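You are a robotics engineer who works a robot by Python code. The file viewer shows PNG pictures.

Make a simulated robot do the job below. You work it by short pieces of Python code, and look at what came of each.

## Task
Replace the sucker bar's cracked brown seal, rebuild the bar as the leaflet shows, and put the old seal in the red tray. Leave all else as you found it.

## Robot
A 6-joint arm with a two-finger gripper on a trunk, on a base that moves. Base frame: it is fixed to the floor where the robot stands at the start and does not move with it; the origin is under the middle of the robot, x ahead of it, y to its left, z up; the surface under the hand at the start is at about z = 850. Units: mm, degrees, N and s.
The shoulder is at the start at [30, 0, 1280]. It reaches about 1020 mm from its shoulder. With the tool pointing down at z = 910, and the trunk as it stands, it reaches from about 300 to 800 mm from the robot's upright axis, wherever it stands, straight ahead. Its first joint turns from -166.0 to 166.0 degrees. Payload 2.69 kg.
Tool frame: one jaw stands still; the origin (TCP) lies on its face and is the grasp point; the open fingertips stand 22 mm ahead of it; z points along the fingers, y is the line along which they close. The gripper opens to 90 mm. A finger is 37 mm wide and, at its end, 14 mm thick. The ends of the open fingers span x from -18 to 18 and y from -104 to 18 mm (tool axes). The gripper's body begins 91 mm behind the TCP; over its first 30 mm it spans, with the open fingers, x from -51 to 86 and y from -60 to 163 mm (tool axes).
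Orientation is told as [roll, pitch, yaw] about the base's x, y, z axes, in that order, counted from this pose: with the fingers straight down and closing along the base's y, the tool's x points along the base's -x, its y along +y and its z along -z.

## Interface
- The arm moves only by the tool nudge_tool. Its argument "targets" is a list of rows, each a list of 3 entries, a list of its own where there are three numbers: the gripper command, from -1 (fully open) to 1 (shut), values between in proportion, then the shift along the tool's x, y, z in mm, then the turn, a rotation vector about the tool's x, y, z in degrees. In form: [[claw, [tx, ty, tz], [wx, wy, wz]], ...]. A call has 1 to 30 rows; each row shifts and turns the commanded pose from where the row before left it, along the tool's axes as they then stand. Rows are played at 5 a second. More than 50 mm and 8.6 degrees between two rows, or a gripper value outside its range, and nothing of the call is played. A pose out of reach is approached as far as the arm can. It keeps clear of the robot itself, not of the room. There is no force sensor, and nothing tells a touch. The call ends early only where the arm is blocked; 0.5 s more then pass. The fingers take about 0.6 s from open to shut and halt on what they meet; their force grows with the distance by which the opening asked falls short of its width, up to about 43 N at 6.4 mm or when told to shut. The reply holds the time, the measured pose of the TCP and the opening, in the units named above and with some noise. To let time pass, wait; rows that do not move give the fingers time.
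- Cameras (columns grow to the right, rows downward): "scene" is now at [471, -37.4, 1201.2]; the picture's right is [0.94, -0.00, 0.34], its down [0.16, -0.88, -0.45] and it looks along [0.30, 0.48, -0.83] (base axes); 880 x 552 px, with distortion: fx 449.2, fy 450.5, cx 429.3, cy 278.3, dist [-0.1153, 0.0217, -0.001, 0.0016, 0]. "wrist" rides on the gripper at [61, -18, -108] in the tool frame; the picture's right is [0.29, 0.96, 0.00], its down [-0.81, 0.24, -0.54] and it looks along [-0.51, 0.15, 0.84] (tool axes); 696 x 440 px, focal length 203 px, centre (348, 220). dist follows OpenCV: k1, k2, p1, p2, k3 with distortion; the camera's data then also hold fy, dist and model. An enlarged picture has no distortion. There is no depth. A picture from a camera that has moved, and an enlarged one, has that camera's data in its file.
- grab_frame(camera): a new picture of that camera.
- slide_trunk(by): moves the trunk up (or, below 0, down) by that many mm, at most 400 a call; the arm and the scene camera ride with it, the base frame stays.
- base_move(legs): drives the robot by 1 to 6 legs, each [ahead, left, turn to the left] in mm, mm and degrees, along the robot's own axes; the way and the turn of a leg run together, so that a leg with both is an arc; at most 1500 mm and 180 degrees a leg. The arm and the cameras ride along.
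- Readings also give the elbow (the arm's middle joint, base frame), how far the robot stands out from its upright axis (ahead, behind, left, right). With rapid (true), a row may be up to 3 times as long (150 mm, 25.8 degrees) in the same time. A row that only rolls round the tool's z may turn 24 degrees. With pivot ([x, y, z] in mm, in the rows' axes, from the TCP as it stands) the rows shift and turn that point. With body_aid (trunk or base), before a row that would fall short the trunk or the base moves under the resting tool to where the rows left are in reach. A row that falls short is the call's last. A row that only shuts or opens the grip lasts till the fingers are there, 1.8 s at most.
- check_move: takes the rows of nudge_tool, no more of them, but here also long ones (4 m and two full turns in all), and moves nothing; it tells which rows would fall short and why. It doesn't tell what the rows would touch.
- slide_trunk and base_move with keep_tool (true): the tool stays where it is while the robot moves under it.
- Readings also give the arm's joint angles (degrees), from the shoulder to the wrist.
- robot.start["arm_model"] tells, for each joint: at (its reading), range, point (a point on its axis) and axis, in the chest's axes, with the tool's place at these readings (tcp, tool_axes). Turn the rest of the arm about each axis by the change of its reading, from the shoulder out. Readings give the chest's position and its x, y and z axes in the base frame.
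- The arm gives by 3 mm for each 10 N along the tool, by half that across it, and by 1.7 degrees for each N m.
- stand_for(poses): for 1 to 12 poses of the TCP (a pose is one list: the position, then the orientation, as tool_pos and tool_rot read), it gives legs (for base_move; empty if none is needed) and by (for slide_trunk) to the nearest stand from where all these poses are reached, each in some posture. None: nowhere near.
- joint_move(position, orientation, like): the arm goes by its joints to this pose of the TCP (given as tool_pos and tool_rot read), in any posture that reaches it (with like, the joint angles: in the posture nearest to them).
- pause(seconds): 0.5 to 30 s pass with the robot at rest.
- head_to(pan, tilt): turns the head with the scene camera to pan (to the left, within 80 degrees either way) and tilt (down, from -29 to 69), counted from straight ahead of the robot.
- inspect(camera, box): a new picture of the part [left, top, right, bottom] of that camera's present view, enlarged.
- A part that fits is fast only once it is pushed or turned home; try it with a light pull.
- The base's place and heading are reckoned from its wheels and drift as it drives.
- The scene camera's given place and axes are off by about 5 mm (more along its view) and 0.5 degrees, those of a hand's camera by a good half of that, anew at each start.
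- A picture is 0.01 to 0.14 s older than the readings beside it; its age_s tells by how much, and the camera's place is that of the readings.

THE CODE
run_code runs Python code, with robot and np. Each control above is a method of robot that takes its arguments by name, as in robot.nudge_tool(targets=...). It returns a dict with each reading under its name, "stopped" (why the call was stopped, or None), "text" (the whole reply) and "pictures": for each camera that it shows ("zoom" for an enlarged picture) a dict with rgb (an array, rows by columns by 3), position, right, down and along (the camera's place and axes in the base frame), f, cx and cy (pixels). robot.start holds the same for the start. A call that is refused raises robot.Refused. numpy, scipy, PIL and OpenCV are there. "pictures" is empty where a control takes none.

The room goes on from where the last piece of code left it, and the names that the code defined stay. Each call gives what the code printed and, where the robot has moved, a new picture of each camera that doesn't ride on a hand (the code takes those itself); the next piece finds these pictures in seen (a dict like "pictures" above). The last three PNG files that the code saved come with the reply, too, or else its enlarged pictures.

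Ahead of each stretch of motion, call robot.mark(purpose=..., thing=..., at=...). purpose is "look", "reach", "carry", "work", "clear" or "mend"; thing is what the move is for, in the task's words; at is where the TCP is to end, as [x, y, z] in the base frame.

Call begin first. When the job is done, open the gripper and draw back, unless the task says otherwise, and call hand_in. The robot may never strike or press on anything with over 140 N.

Request:
begin()

```text
The code runs in /workdir/runs/start0.
time_s: 0.0
tool_pos: [446.0, -193.7, 1103.2]
tool_rot: [0.1, 0.1, 0.0]
gripper_width: 89.8
joint angles: [25.0, 25.6, 0.0, 119.7, 0.1, 34.7, -25.0]
elbow: [220.7, -90.7, 1627.2]
trunk travel left (down, up): [-349.0, 191.0]
robot x, y, heading: [-2.1, -0.1, 0.0]
stands out: [514.0, 270.0, 270.0, 301.0]
chest position: [3.2, -1.7, 1279.6]
chest axes: [[1.0, 0.0, -0.0026], [0.0, 1.0, 0.001], [0.0026, -0.001, 1.0]]
head pan, tilt: [-19.8, -28.6]
at 0 s; pictures: scene
```

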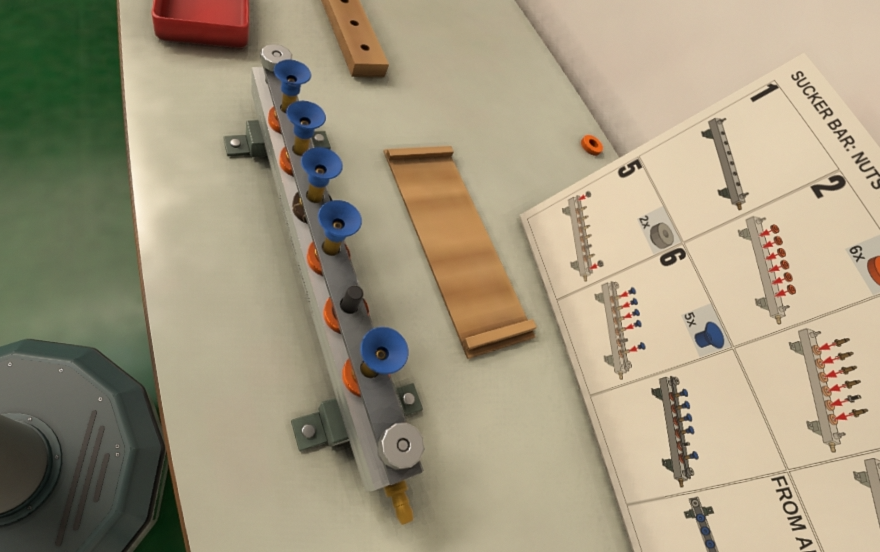

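```python
import pprint
s=robot.start
for k,v in s.items():
    if k!='pictures': print(k, ':', v)
for k,p in s['pictures'].items():
    print(k,{a:b for a,b in p.items() if a!='rgb'})
print([m for m in dir(robot) if not m.startswith('_')])
r=robot.inspect(camera='scene',box=[500,40,880,552])
r=robot.grab_frame(camera='wrist')
from PIL import Image
Image.fromarray(r['pictures']['wrist']['rgb']).save('w0.png')
print({a:b for a,b in r['pictures']['wrist'].items() if a!='rgb'})
```

```text
stopped : None
text : time_s: 0.0
tool_pos: [446.0, -193.7, 1103.2]
tool_rot: [0.1, 0.1, 0.0]
gripper_width: 89.8
joint angles: [25.0, 25.6, 0.0, 119.7, 0.1, 34.7, -25.0]
elbow: [220.7, -90.7, 1627.2]
trunk travel left (down, up): [-349.0, 191.0]
robot x, y, heading: [-2.1, -0.1, 0.0]
stands out: [514.0, 270.0, 270.0, 301.0]
chest position: [3.2, -1.7, 1279.6]
chest axes: [[1.0, 0.0, -0.0026], [0.0, 1.0, 0.001], [0.0026, -0.001, 1.0]]
head pan, tilt: [-19.8, -28.6]
time_s : 0.0
tool_pos : [446.0, -193.7, 1103.2]
tool_rot : [0.1, 0.1, 0.0]
gripper_width : 89.8
joint angles : [25.0, 25.6, 0.0, 119.7, 0.1, 34.7, -25.0]
elbow : [220.7, -90.7, 1627.2]
trunk travel left (down, up) : [-349.0, 191.0]
robot x, y, heading : [-2.1, -0.1, 0.0]
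stands out : [514.0, 270.0, 270.0, 301.0]
chest position : [3.2, -1.7, 1279.6]
chest axes : [[1.0, 0.0, -0.0026], [0.0, 1.0, 0.001], [0.0026, -0.001, 1.0]]
head pan, tilt : [-19.8, -28.6]
arm_model : {'at': [24.98, 25.58, 0.0, 119.67, 0.06, 34.67, -25.03], 'range': [[-164.0, 164.0], [-84.0, 118.0], [0.0, 0.0], [2.0, 147.0], [-164.0, 164.0], [-115.0, 115.0], [-172.0, 172.0]], 'point': [[27.2, 1.1, -172.4], [26.7, 1.3, 0.7], [74.1, -20.8, 110.6], [216.9, -87.4, 350.1], [308.5, -130.0, 274.5], [440.5, -191.5, 65.7], [440.8, -191.6, -4.3]], 'axis': [[0.0026, -0.001, -1.0], [0.4223, 0.9064, 0.0002], [0.0, 0.0, 0.0], [0.4223, 0.9064, 0.0002], [0.5188, -0.2416, -0.8201], [0.4231, 0.9061, 0.0008], [0.004, -0.001, -1.0]], 'slides': [False, False, False, False, False, False, False], 'tcp': [441.5, -191.7, -172.3], 'tool_axes': [[-1.0, 0.0, -0.004], [0.0, 1.0, -0.001], [0.004, -0.001, -1.0]]}
scene {'position': array([ 471. ,  -37.4, 1201.2]), 'right': array([ 9.414e-01, -4.000e-04,  3.373e-01]), 'down': array([ 0.1617, -0.8771, -0.4522]), 'along': array([ 0.296 ,  0.4802, -0.8257]), 'f': 449.2, 'cx': 429.3, 'cy': 278.3, 'fy': 450.5, 'dist': array([-0.1153,  0.0217, -0.001 ,  0.0016,  0.    ]), 'model': 'radial', 'age_s': 0.048}
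wrist {'position': array([ 385.2, -212.5, 1212.5]), 'right': array([-2.870e-01,  9.579e-01,  3.000e-04]), 'down': array([0.8087, 0.2421, 0.5362]), 'along': array([ 0.5136,  0.1541, -0.8441]), 'f': 202.8, 'cx': 348.0, 'cy': 220.0, 'age_s': 0.043}
['Refused', 'start']
{'position': array([ 385.2, -212.5, 1212.5]), 'right': array([-2.870e-01,  9.579e-01,  3.000e-04]), 'down': array([0.8087, 0.2421, 0.5362]), 'along': array([ 0.5136,  0.1541, -0.8441]), 'f': 202.8, 'cx': 348.0, 'cy': 220.0, 'age_s': 0.043}
at 0 s; pictures: w0.png
```

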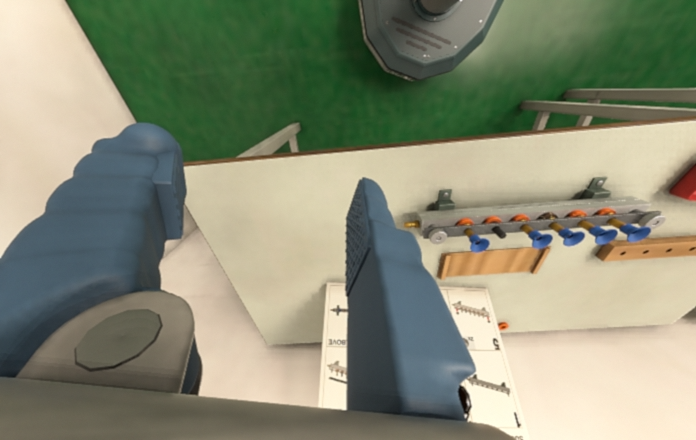

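```python
def zoom(cam,box,name):
    r=robot.inspect(camera=cam,box=box)
    p=r['pictures']['zoom']
    Image.fromarray(p['rgb']).save(name)
    return p
z1=zoom('scene',[520,40,880,300],'z1.png')
z2=zoom('scene',[540,280,880,552],'z2.png')
z3=zoom('scene',[200,20,460,290],'z3.png')
print(z1['rgb'].shape,{a:b for a,b in z1.items() if a!='rgb'})
```

```text
(548, 880, 3) {'position': array([ 471. ,  -37.4, 1201.2]), 'right': array([ 9.414e-01, -4.000e-04,  3.373e-01]), 'down': array([ 0.1617, -0.8771, -0.4522]), 'along': array([ 0.296 ,  0.4802, -0.8257]), 'f': 831.1, 'cx': -85.7, 'cy': 502.3, 'age_s': 0.048}
at 0 s; pictures: z1.png, z2.png, z3.png
```

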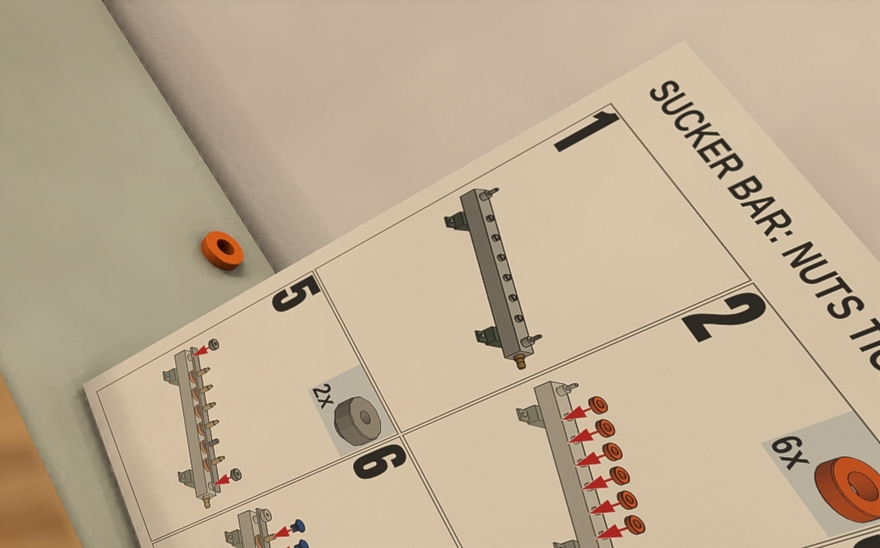

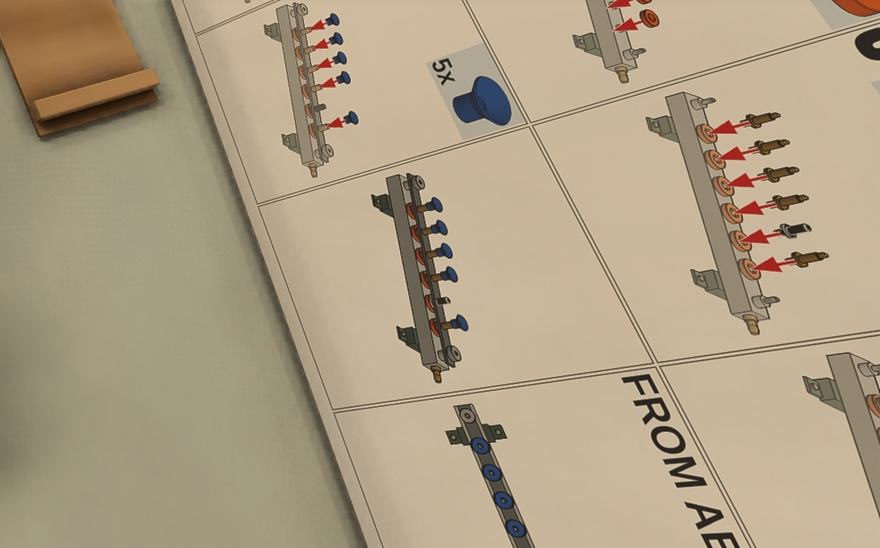

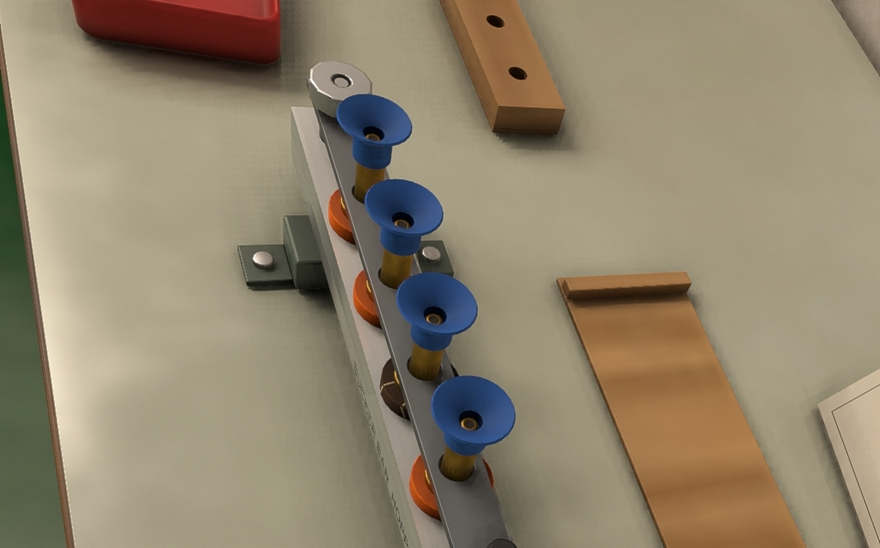

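```python
import cv2
from scipy.spatial.transform import Rotation as Rot
def ray(p,u,v):
    if 'dist' in p and p.get('dist') is not None:
        K=np.array([[p['f'],0,p['cx']],[0,p.get('fy',p['f']),p['cy']],[0,0,1.]])
        x,y=cv2.undistortPoints(np.array([[[u,v]]],float),K,np.array(p['dist'],float)).ravel()
    else:
        x=(u-p['cx'])/p['f']; y=(v-p['cy'])/p.get('fy',p['f'])
    d=np.array(p['along'])+x*np.array(p['right'])+y*np.array(p['down'])
    return np.array(p['position'],float), d/np.linalg.norm(d)
def atz(p,u,v,z):
    o,d=ray(p,u,v); return o+d*(z-o[2])/d[2]
def proj(p,X):
    X=np.asarray(X,float)-np.array(p['position'])
    c=np.array([X@np.array(p['right']),X@np.array(p['down']),X@np.array(p['along'])])
    if 'dist' in p and p.get('dist') is not None:
        K=np.array([[p['f'],0,p['cx']],[0,p.get('fy',p['f']),p['cy']],[0,0,1.]])
        return cv2.projectPoints(c.reshape(1,1,3),np.zeros(3),np.zeros(3),K,np.array(p['dist'],float))[0].ravel()
    return np.array([p['cx']+p['f']*c[0]/c[2],p['cy']+p.get('fy',p['f'])*c[1]/c[2]])
def tri(obs):
    A=np.zeros((3,3));b=np.zeros(3)
    for p,u,v in obs:
        o,d=ray(p,u,v);M=np.eye(3)-np.outer(d,d);A+=M;b+=M@o
    X=np.linalg.solve(A,b)
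    return X,[np.linalg.norm(np.cross(X-ray(*ob)[0],ray(*ob)[1])) for ob in obs]
S0=robot.start['pictures']['scene']; W0=robot.start['pictures']['wrist']
zs0={}
for i,b in enumerate([[230,30,380,125],[230,100,380,195],[250,180,400,275],[280,260,430,355],[280,330,450,440],[330,410,490,530],[540,110,640,175],[370,130,560,370]]):
    zs0[i]=zoom('scene',b,f'zs0_{i}.png')
zw0=zoom('wrist',[390,150,696,345],'zw0.png')
robot.mark(purpose='look',thing='leaflet',at=[446,-194,1103])
r=robot.head_to(pan=-45,tilt=8)
print(r['text'])
```

```text
time_s: 1.4
tool_pos: [446.2, -193.8, 1102.9]
tool_rot: [0.1, 0.1, 0.0]
gripper_width: 89.8
joint angles: [25.0, 25.7, 0.0, 119.6, 0.1, 34.8, -25.1]
elbow: [222.8, -89.9, 1628.8]
trunk travel left (down, up): [-349.0, 191.0]
robot x, y, heading: [-2.1, -0.1, 0.0]
stands out: [538.0, 270.0, 270.0, 301.0]
chest position: [3.2, -1.7, 1279.6]
chest axes: [[1.0, 0.0, -0.0026], [0.0, 1.0, 0.001], [0.0026, -0.001, 1.0]]
head pan, tilt: [-45.0, 8.0]
at 1 s; pictures: scene, zs0_6.png, zs0_7.png, zw0.png
```

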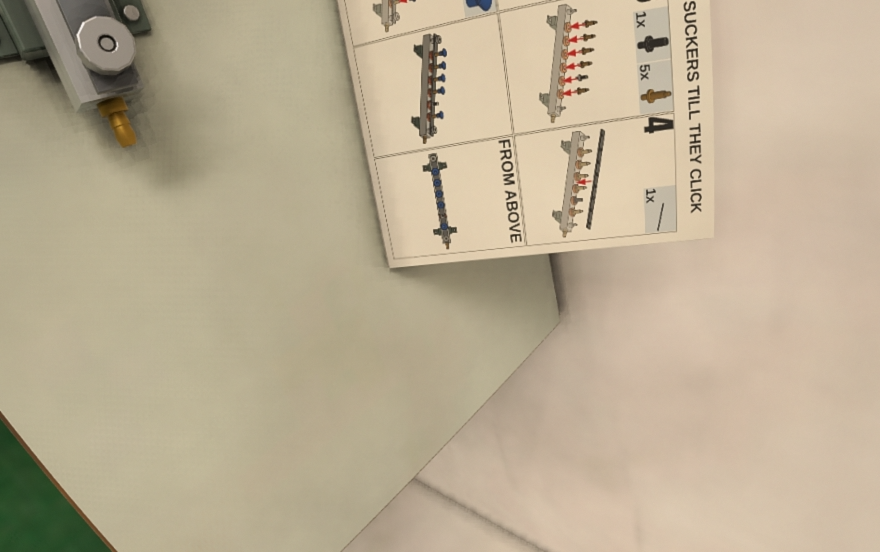

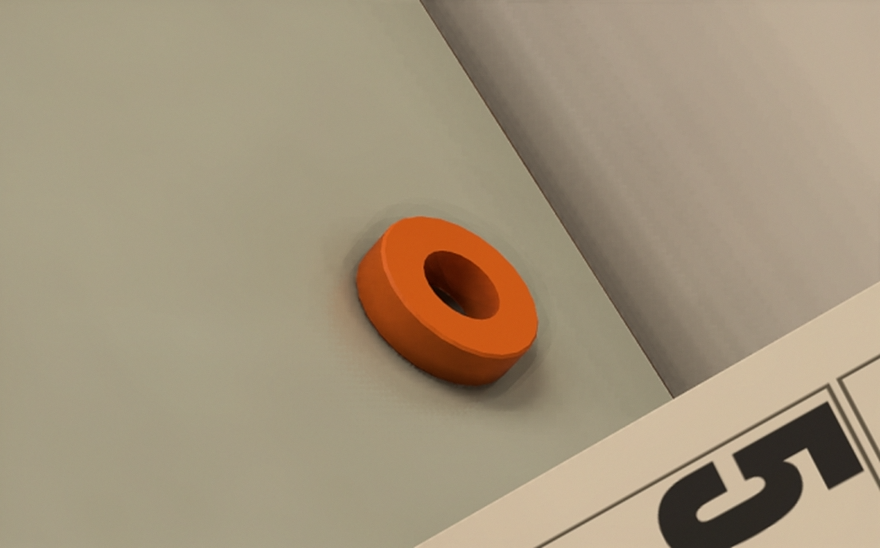

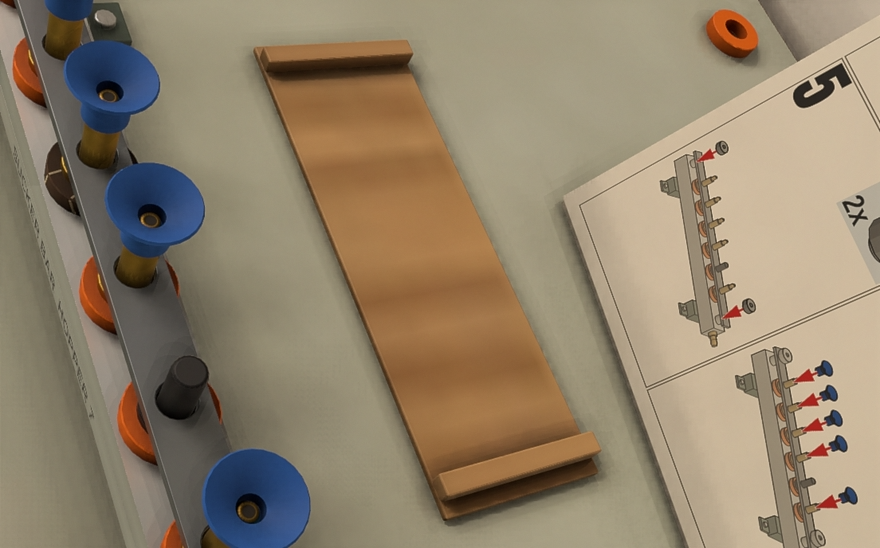

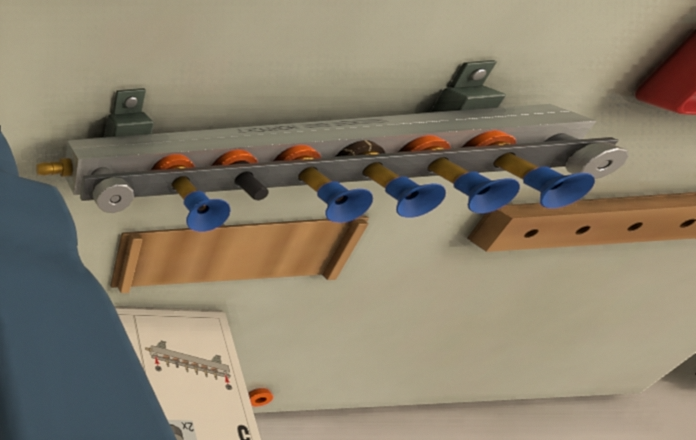

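```python
S1=seen['scene']
print({a:b for a,b in S1.items() if a!='rgb'})
def zoomrot(cam,box,name,k=1):
    p=zoom(cam,box,name)
    Image.fromarray(np.rot90(p['rgb'],k)).save(name)
    return p
zoomrot('scene',[500,0,720,135],'a.png')
zoomrot('scene',[500,110,720,255],'b.png')
zoomrot('scene',[340,20,540,270],'c.png')
zs1=zoom('scene',[0,0,240,160],'zs1.png')
import os
for f in ['a.png','b.png','c.png']:
    Image.open(f).save(f)
```

```text
{'position': array([ 515.5,  -92.6, 1198.9]), 'right': array([ 0.7083, -0.0015,  0.7059]), 'down': array([-0.098 , -0.9905,  0.0962]), 'along': array([ 0.699 , -0.1373, -0.7018]), 'f': 449.2, 'cx': 429.3, 'cy': 278.3, 'fy': 450.5, 'dist': array([-0.1153,  0.0217, -0.001 ,  0.0016,  0.    ]), 'model': 'radial', 'age_s': 0.043}
at 1 s; pictures: a.png, b.png, c.png
```

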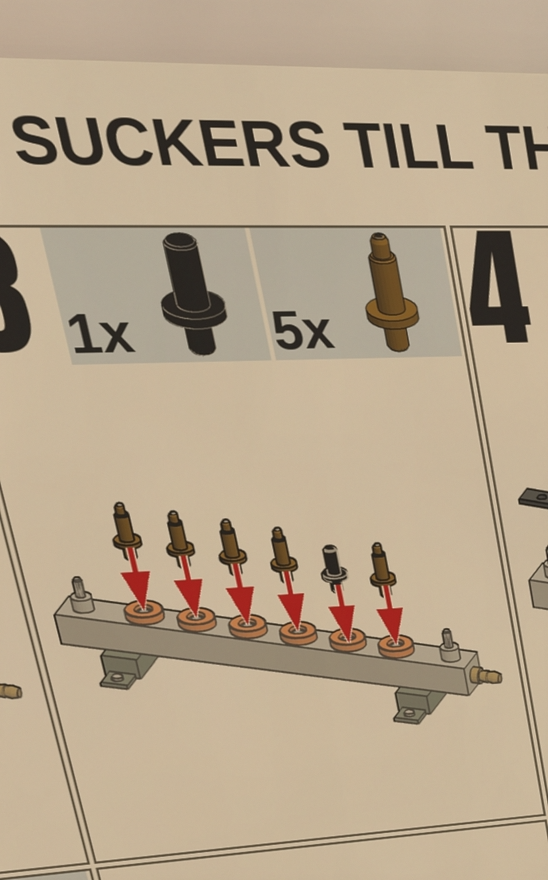

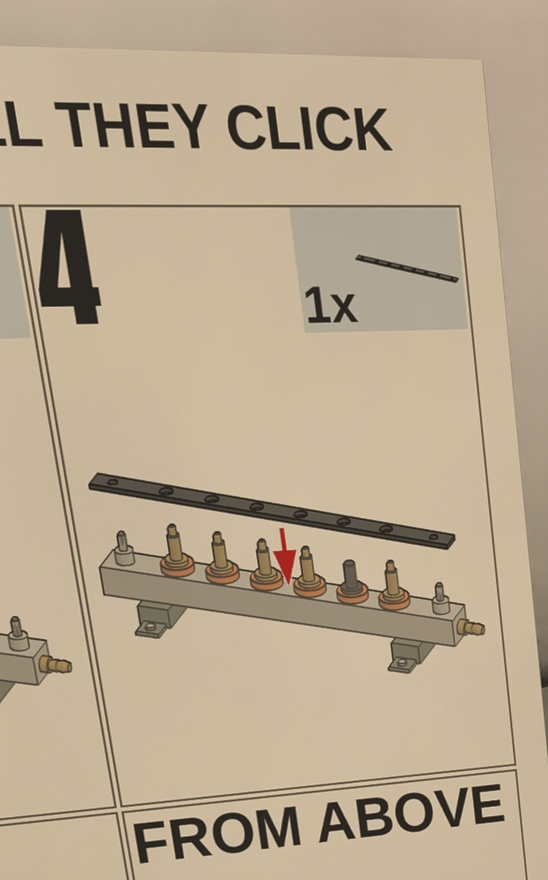

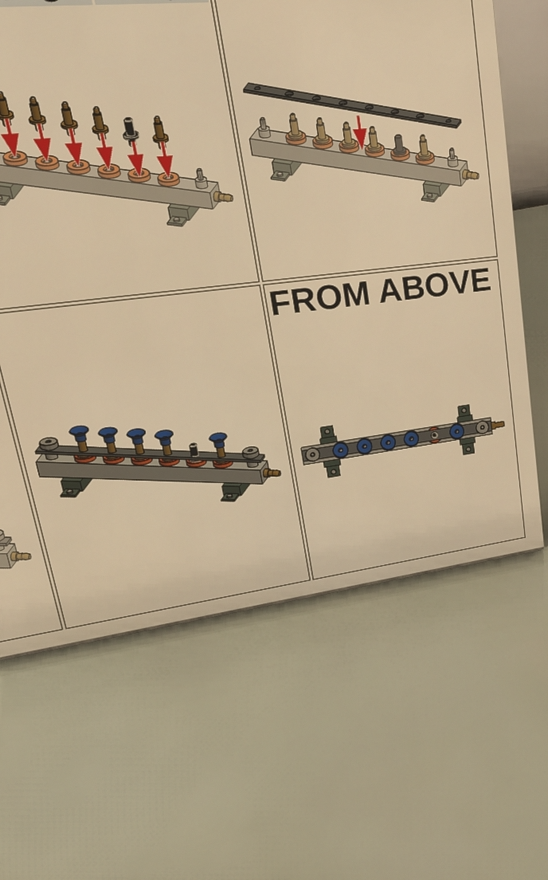

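```python
robot.mark(purpose='look',thing='leaflet',at=[446,-194,1103])
r=robot.head_to(pan=-42,tilt=-22)
S2=robot.grab_frame(camera='scene')['pictures']['scene']
print({a:b for a,b in S2.items() if a!='rgb'})
```

```text
{'position': array([ 499.3,  -46.3, 1209.3]), 'right': array([ 0.7454, -0.0013,  0.6666]), 'down': array([ 0.2488, -0.9272, -0.2801]), 'along': array([ 0.6185,  0.3747, -0.6907]), 'f': 449.2, 'cx': 429.3, 'cy': 278.3, 'fy': 450.5, 'dist': array([-0.1153,  0.0217, -0.001 ,  0.0016,  0.    ]), 'model': 'radial', 'age_s': 0.025}
at 3 s; pictures: scene
```

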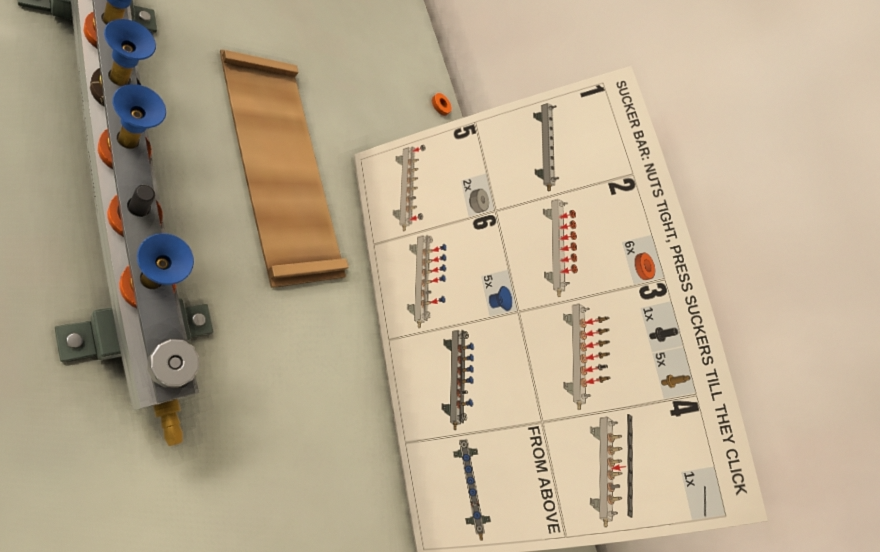

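```python
zs2={}
for i,b in enumerate([[50,0,200,95],[60,60,210,170],[70,150,230,260],[90,220,250,320],[50,290,240,450],[400,70,490,130],[200,30,370,300]]):
    zs2[i]=zoom('scene',b,f'zs2_{i}.png')
zoomrot('scene',[500,80,660,200],'a.png')
zoomrot('scene',[510,180,680,310],'b.png')
zoomrot('scene',[370,130,530,340],'c.png')
```

```text
at 3 s; pictures: a.png, b.png, c.png
```

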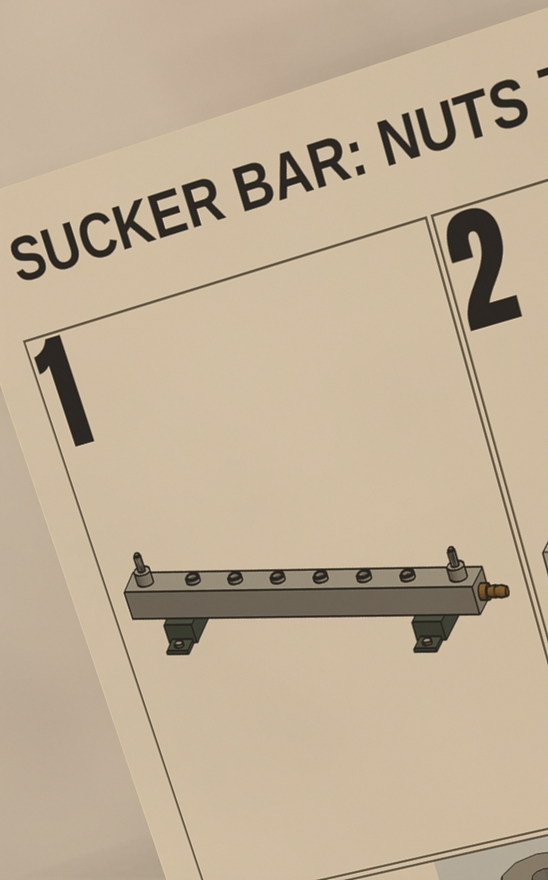

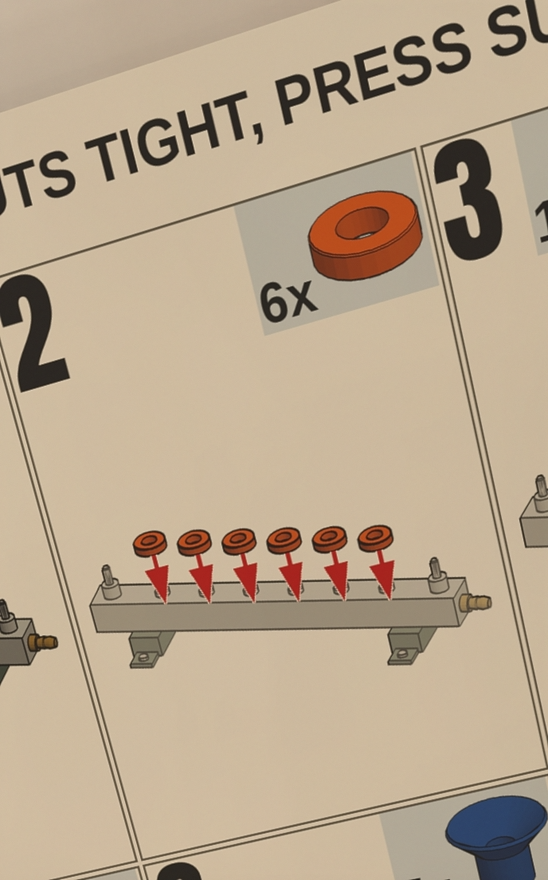

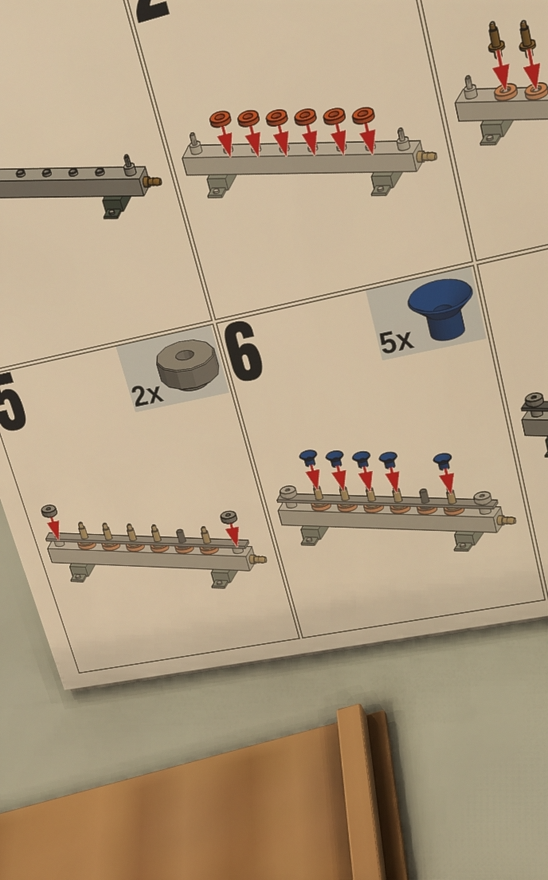

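View /workdir/runs/start0/zs0_0.png

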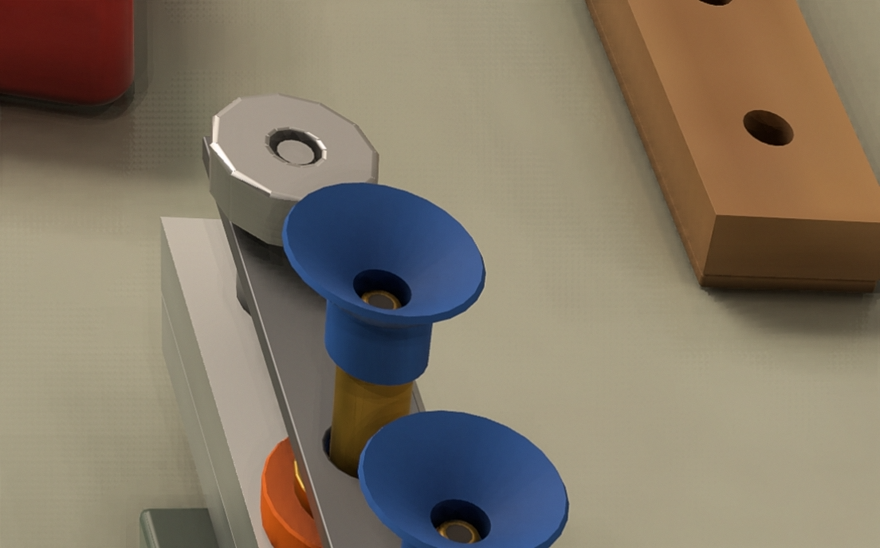

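View /workdir/runs/start0/zs0_1.png

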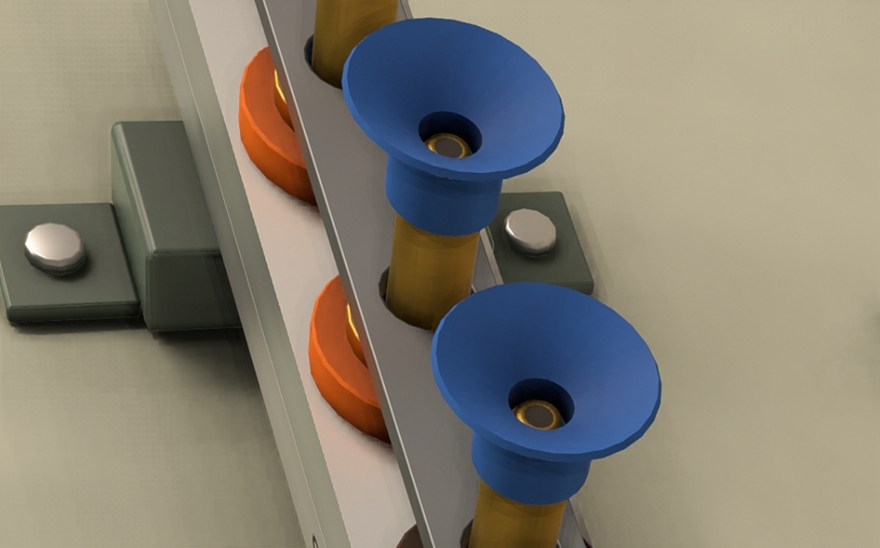

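View /workdir/runs/start0/zs0_2.png

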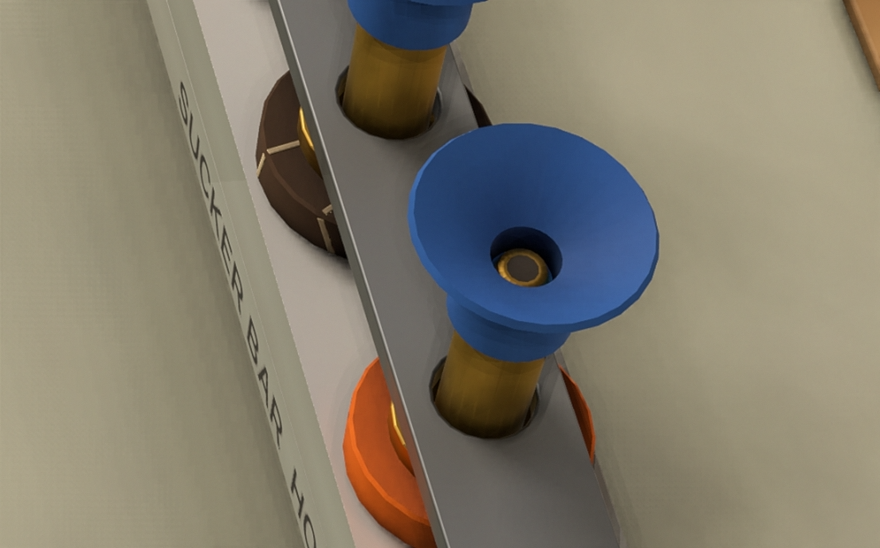

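View /workdir/runs/start0/zs0_4.png

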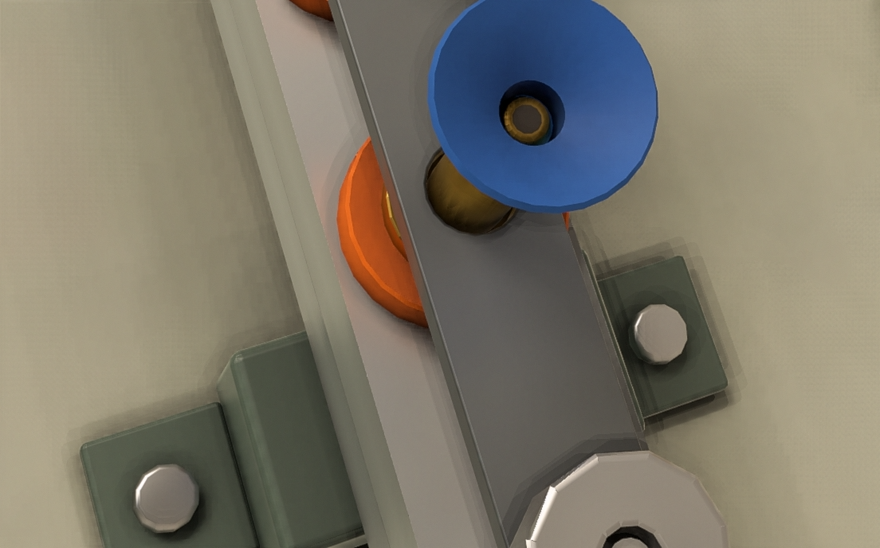

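View /workdir/runs/start0/zs0_5.png

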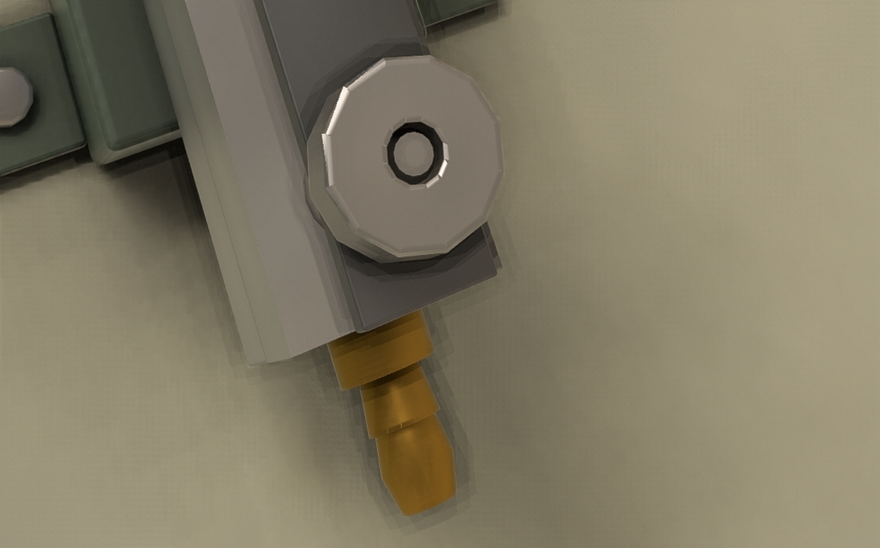

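```python
zw={}
for i,b in enumerate([[395,180,511,260],[480,180,596,260],[570,175,686,255],[580,200,696,280],[430,240,560,340],[620,140,696,215]]):
    zw[i]=zoom('wrist',b,f'zw_{i}.png')
for i in [0,1,2]:
    Image.open(f'zw_{i}.png').save(f'zw_{i}.png')
print({a:b for a,b in zw[0].items() if a!='rgb'})
```

```text
{'position': array([ 385.4, -212.7, 1212.3]), 'right': array([-0.287 ,  0.9579,  0.0015]), 'down': array([0.8092, 0.2416, 0.5356]), 'along': array([ 0.5127,  0.1549, -0.8444]), 'f': 1115.2, 'cx': -229.5, 'cy': 220.0, 'age_s': 0.02}
at 3 s; pictures: zw_0.png, zw_1.png, zw_2.png
```

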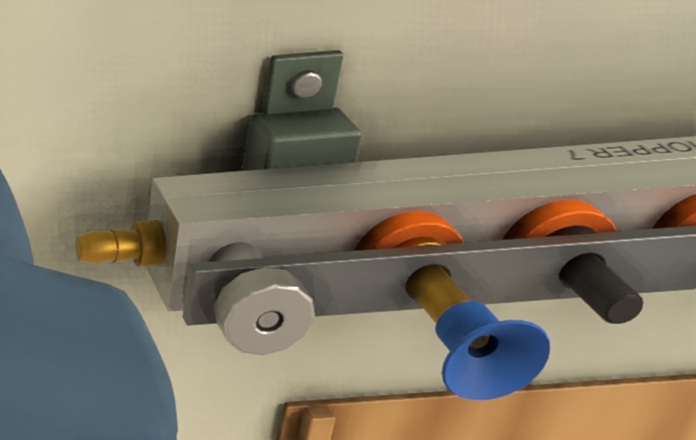

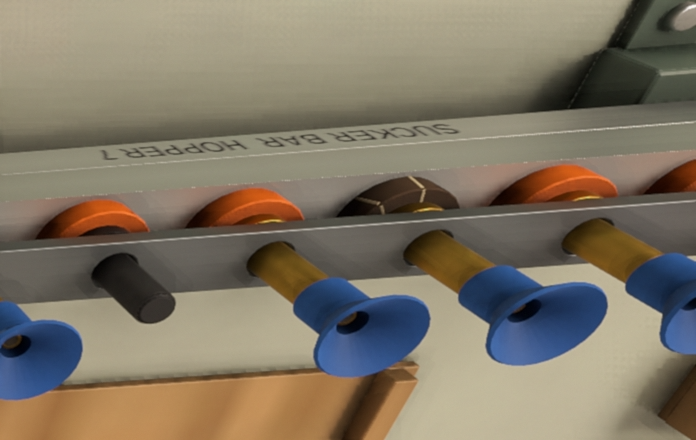

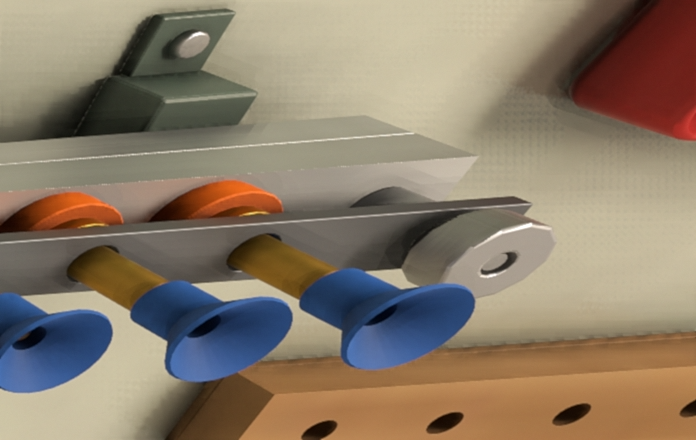

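View /workdir/runs/start0/zw_3.png

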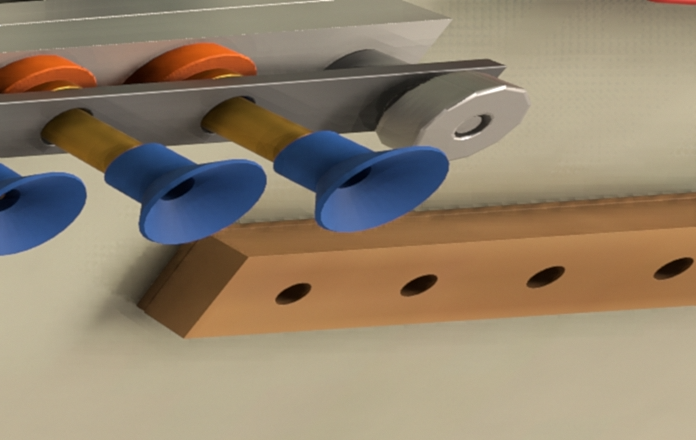

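View /workdir/runs/start0/zw_4.png

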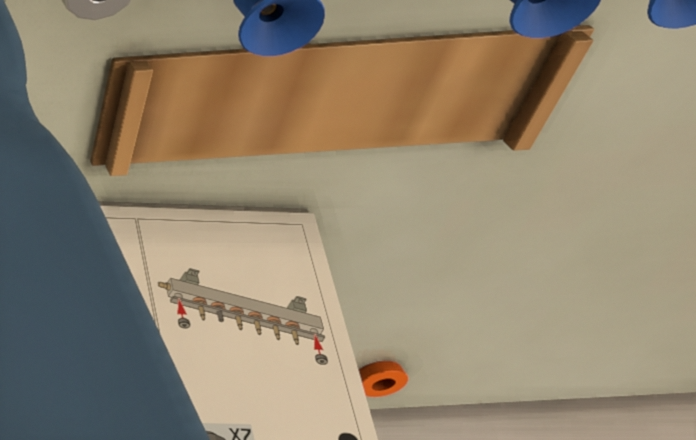

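View /workdir/runs/start0/zs2_4.png

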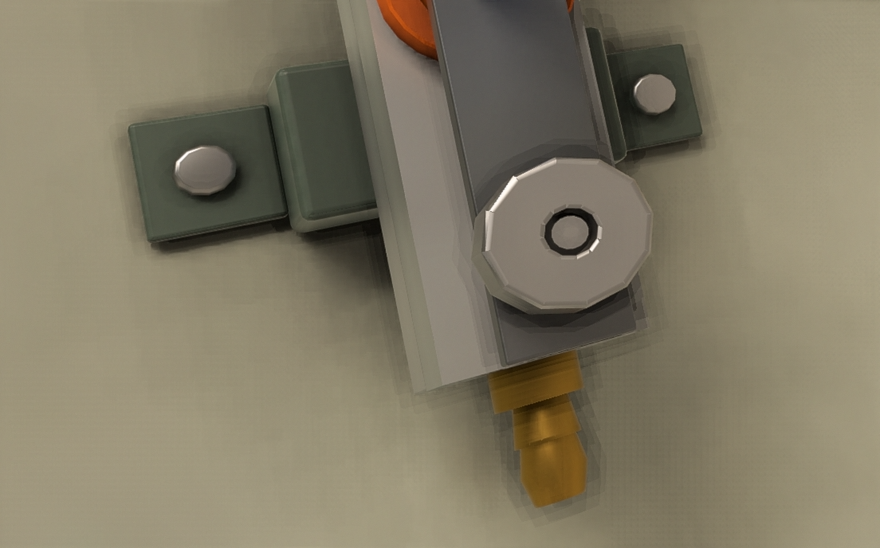

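View /workdir/runs/start0/zs0_3.png

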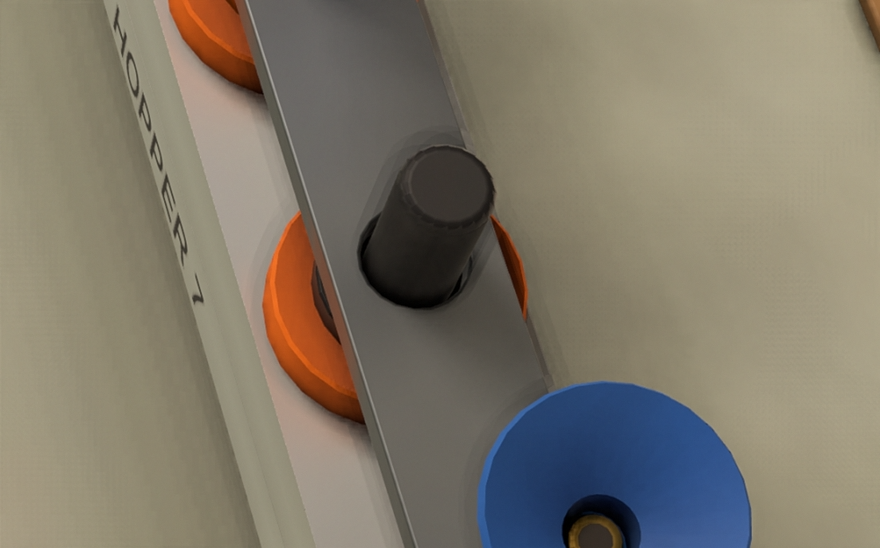

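```python
np.set_printoptions(precision=1,suppress=True,linewidth=160)
F={
'nutN':[(zs0[5],413,154),(zw[0],269,321),(zs2[4],570,232)],
'nutF':[(zs0[0],295,151),(zw[2],497,263)],
'plug':[(zs0[3],448,185),(zw[0],624,309)],
'boltNL':[(zs0[4],166,497),(zw[0],308,85),(zs2[4],205,168)],
'boltFL':[(zs0[1],54,243),(zw[2],192,45)],
'hole1':[(zs0[0],768,128),(zw[3],293,293)],
'blockcornerL':[(zs0[0],717,215),(zw[3],247,257)],
'seal':[(zs0[6],461,285),(zw[4],384,383)],
'stripNL':[(zs0[5],360,332),(zw[0],196,264),(zs2[4],506,364)],
'stripNR':[(zs0[5],497,273),(zw[0],188,324),(zs2[4],637,330)],
'restFR':[(zs0[7],410,41),(zw[4],528,148)],
'restNL':[(zs0[7],441,474),(zw[4],134,70)],
'restNR':[(zs0[7],597,433),(zw[4],110,175)],
'rim6':[(zs0[4],544,97),(zw[0],496,360)],
'rim4':[(zs0[2],534,228),(zw[1],371,335)],
'rim3':[(zs0[1],546,371),(zw[1],546,324)],
'rim2':[(zs0[1],453,99),(zw[2],229,339)],
'rim1':[(zs0[0],384,253),(zw[2],408,326)],
'striphole4':[(zs0[2],484,394),(zw[1],270,259)],
}
for k,o in F.items():
    X,e=tri(o);print(k,X,np.round(e,1))
```

```text
nutN [552.5   3.2 926.5] [0.4 3.  3.1]
nutF [419.5 328.3 927.7] [5.3 5.3]
plug [511.   97.3 937.4] [3.1 3.1]
boltNL [500.7  21.6 846. ] [1.1 4.6 3.5]
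boltFL [392.9 284.2 849.4] [4.8 4.8]
hole1 [504.4 457.4 870.7] [4.4 4.4]
blockcornerL [495.7 422.8 870.1] [4.2 4.2]
seal [819.3 398.8 874.9] [0.2 0.2]
stripNL [550.1 -18.4 907.8] [0.6 4.1 3.5]
stripNR [570.4 -10.9 911.4] [0.3 3.  3.3]
restFR [614.9 329.7 867.5] [3.4 3.4]
restNL [637.1 112.9 844.7] [2. 2.]
restNR [713.1 141.5 847.2] [2. 2.]
rim6 [528.5  52.7 956.7] [2.5 2.5]
rim4 [492.6 139.7 957.4] [4. 4.]
rim3 [475.  184.  957.2] [4.4 4.4]
rim2 [457.3 229.2 956.2] [4.9 4.9]
rim1 [439.6 276.4 954.1] [5.2 5.2]
striphole4 [493.2 141.2 916.9] [3.7 3.7]
at 3 s; pictures: none, as the robot has not moved
```

```python
R0=np.diag([-1.,1,-1])
def Rm(rpy): return Rot.from_euler('xyz',rpy,degrees=True).as_matrix()@R0
def rpy(R): return Rot.from_matrix(R@R0.T).as_euler('xyz',degrees=True)
def rowto(p0,Ra,p1,Rb,g):
    return [float(g),[float(x) for x in Ra.T@(np.array(p1)-p0)],[float(x) for x in Rot.from_matrix(Ra.T@Rb).as_rotvec(degrees=True)]]
p0=np.array(r['tool_pos']);Ra=Rm(r['tool_rot'])
for nm,(u,v) in dict(e1=(117,0),e2=(187,552),f1=(515,0),f2=(620,155),trayL=(157,37),trayR=(247,47),seal=(592,145),leafL=(521,215),leafB=(632,552)).items():
    X=atz(S0,u,v,850);print(nm,X, X[:2]@[.927,.375],X[:2]@[-.375,.927])
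for nm,P,yaw in [('nutN',[552,3,945],-68),('nutN',[552,3,945],112),('nutN',[552,3,945],22),('s4',[492,140,960],-68),('s4',[492,140,960],112),('s4',[492,140,1030],112),('nutF',[420,328,945],112),('seal',[840,420,875],22)]:
    c=robot.check_move(targets=[rowto(p0,Ra,P,Rm([0,0,yaw]),-1)])
    print(nm,yaw,c['text'])
print(robot.stand_for(poses=[[552,3,945,0,0,112],[420,328,945,0,0,112],[840,420,875,0,0,22],[330,480,900,0,0,112]])['text'])
# head pivot
A=[];b=[]
for S in [S0,S1,S2]:
    Rc=np.c_[S['right'],S['down'],S['along']]
    A.append(np.c_[np.eye(3),Rc]);b.append(S['position'])
x,res,_,sv=np.linalg.lstsq(np.vstack(A),np.concatenate(b),rcond=None);print(x,res,sv)
```

```text
e1 [225.4 451.2 850. ] 378.20047674595463 333.7513169577048
e2 [431.1 -63.8 850. ] 375.66669118923085 -220.84094748667727
f1 [756.7 752.8 850. ] 983.7847858452551 414.03250989857065
f2 [892.  425.4 850. ] 986.4030389864442 59.802715013627974
trayL [284.6 404.5 850. ] 415.50134861308794 268.2654494127848
trayR [377.  424.2 850. ] 508.54339961819306 251.8507552800653
seal [842.2 427.  850. ] 940.8296481571318 80.06111917628692
leafL [707.5 268.9 850. ] 756.7264626819815 -16.025241232730387
leafB [784.6 -70.9 850. ] 700.7706201632824 -359.9091424377345
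nutN -68 every row is in reach
nutN 112 every row is in reach
nutN 22 every row is in reach
s4 -68 every row is in reach
s4 112 every row is in reach
s4 112 every row is in reach
nutF 112 every row is in reach
seal 22 would fall short: row 1 (row 1: the arm is stretched; short by 171.0 mm and 5.0 degrees; no clear posture reaches the last pose from here; it does with the base 141.0 mm ahead and 141.0 to the left and the trunk moved by -150.0; with body_aid the robot looks for a place from which the rows are in reach)
legs: [[225.0, 75.0, 0.0]]
by: 100.0
[ 448.2 -104.3 1267.8   -1.   -24.8   93.8] [0.] [2.4 2.4 2.4 0.4 0.4 0.1]
at 3 s; pictures: scene
```

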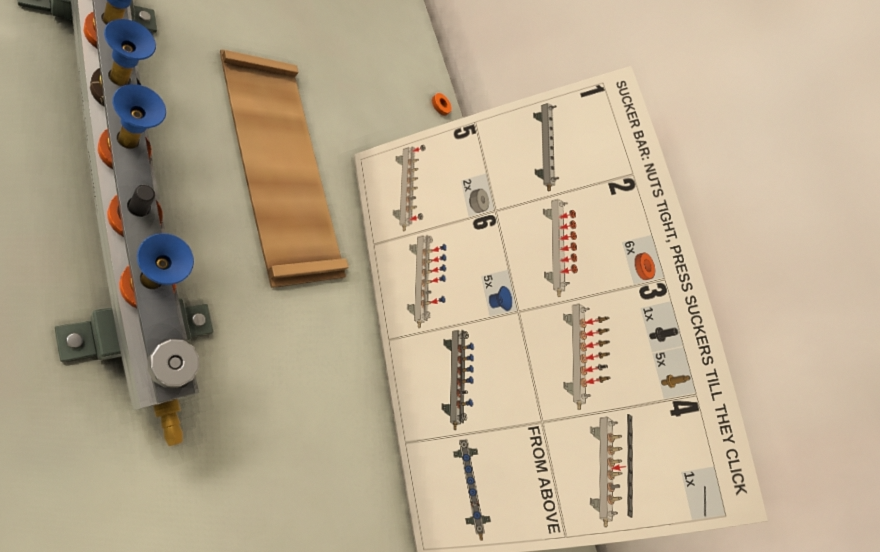

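```python
print(r['text'])
for P in [[499,-46,1209],[448,-104,1268],[448,-104,1150],[470,-60,1103],[448,-104,1000]]:
    c=robot.check_move(targets=[rowto(p0,Ra,P,Rm([0,0,0]),-1)])
    print(P,c['text'])
for yaw in [-170,-120,-90,90,120,170]:
    c=robot.check_move(targets=[[-1,[0,0,0],[0,0,-yaw]]])
    print(yaw,c['text'])
print(c)
```

```text
time_s: 2.8
tool_pos: [446.2, -193.8, 1102.9]
tool_rot: [0.1, 0.1, 0.0]
gripper_width: 89.8
joint angles: [25.0, 25.7, 0.0, 119.6, 0.1, 34.7, -25.1]
elbow: [222.8, -89.9, 1628.8]
trunk travel left (down, up): [-349.0, 191.0]
robot x, y, heading: [-2.1, -0.1, 0.0]
stands out: [532.0, 270.0, 270.0, 301.0]
chest position: [3.2, -1.7, 1279.6]
chest axes: [[1.0, 0.0, -0.0026], [0.0, 1.0, 0.001], [0.0026, -0.001, 1.0]]
head pan, tilt: [-41.9, -21.9]
[499, -46, 1209] every row is in reach
[448, -104, 1268] every row is in reach
[448, -104, 1150] every row is in reach
[470, -60, 1103] every row is in reach
[448, -104, 1000] every row is in reach
-170 every row is in reach
-120 every row is in reach
-90 every row is in reach
90 every row is in reach
120 every row is in reach
170 would fall short: row 1 (row 1: joint 6 at its end (1 is at the shoulder); short by 2.0 mm and 20.0 degrees; another posture of the arm reaches the last pose; with body_aid the robot looks for a place from which the rows are in reach)
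{'stopped': None, 'text': 'would fall short: row 1 (row 1: joint 6 at its end (1 is at the shoulder); short by 2.0 mm and 20.0 degrees; another posture of the arm reaches the last pose; with body_aid the robot looks for a place from which the rows are in reach)', 'would fall short': 'row 1 (row 1: joint 6 at its end (1 is at the shoulder); short by 2.0 mm and 20.0 degrees; another posture of the arm reaches the last pose; with body_aid the robot looks for a place from which the rows are in reach)', 'pictures': {}}
at 3 s; pictures: scene
```

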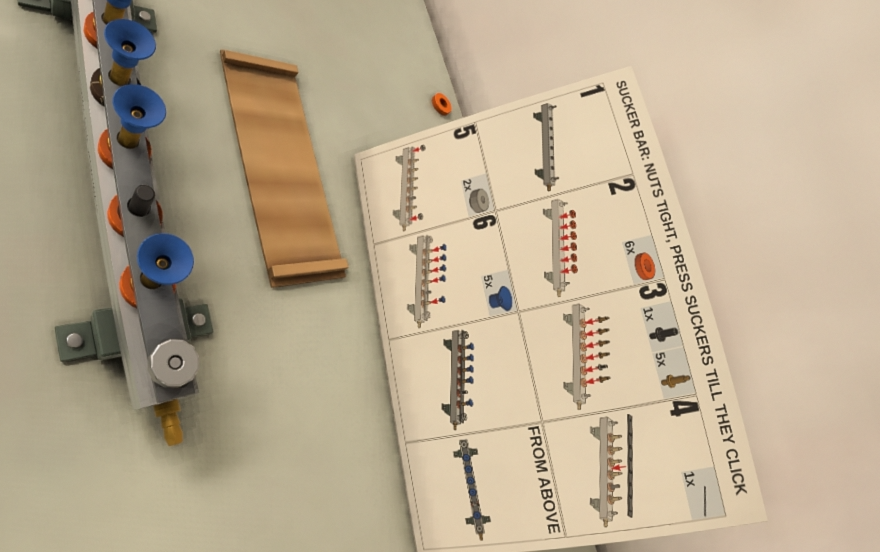

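```python
za=zoom('wrist',[200,0,696,200],'a.png')
zb=zoom('wrist',[340,0,520,110],'b.png')
zc=zoom('wrist',[80,100,440,330],'c.png')
nv=np.array([.925,.379,0]);uv=np.array([-.379,.925,0])
for nm,(u,v) in dict(leg1=(295,128),leg1b=(293,152),leg2=(525,105),leg3=(565,93),basefront=(415,80)).items():
    X=atz(W0,u,v,0);print(nm,X,X@nv,X@uv)
for nm,(u,v) in dict(c1=(186,163),c2=(270,345),c3=(696,121),c4=(675,325)).items():
    X=atz(W0,u,v,850);print(nm,X,X@nv,X@uv)
```

```text
leg1 [ 632.4 -442.3    0. ] 417.3901991232205 -648.7947641539569
leg1b [ 764.4 -433.8    0. ] 542.7096672133574 -690.957522674459
leg2 [178.7 688.3   0. ] 426.20841650565836 568.9856791399995
leg3 [ 76.9 843.6   0. ] 390.8712922149199 751.2319492245704
basefront [245.9  90.5   0. ] 261.7639938613836 -9.463486698177983
c1 [ 573.  -459.9  850. ] 355.7390372014279 -642.5929187565748
c2 [1177.2 -258.4  850. ] 991.001426263377 -685.2290425667495
c3 [262.7 338.3 850. ] 371.18957510181883 213.42432944293006
c4 [685.9 955.7 850. ] 996.6866436513401 624.0544561271839
at 3 s; pictures: a.png, b.png, c.png
```

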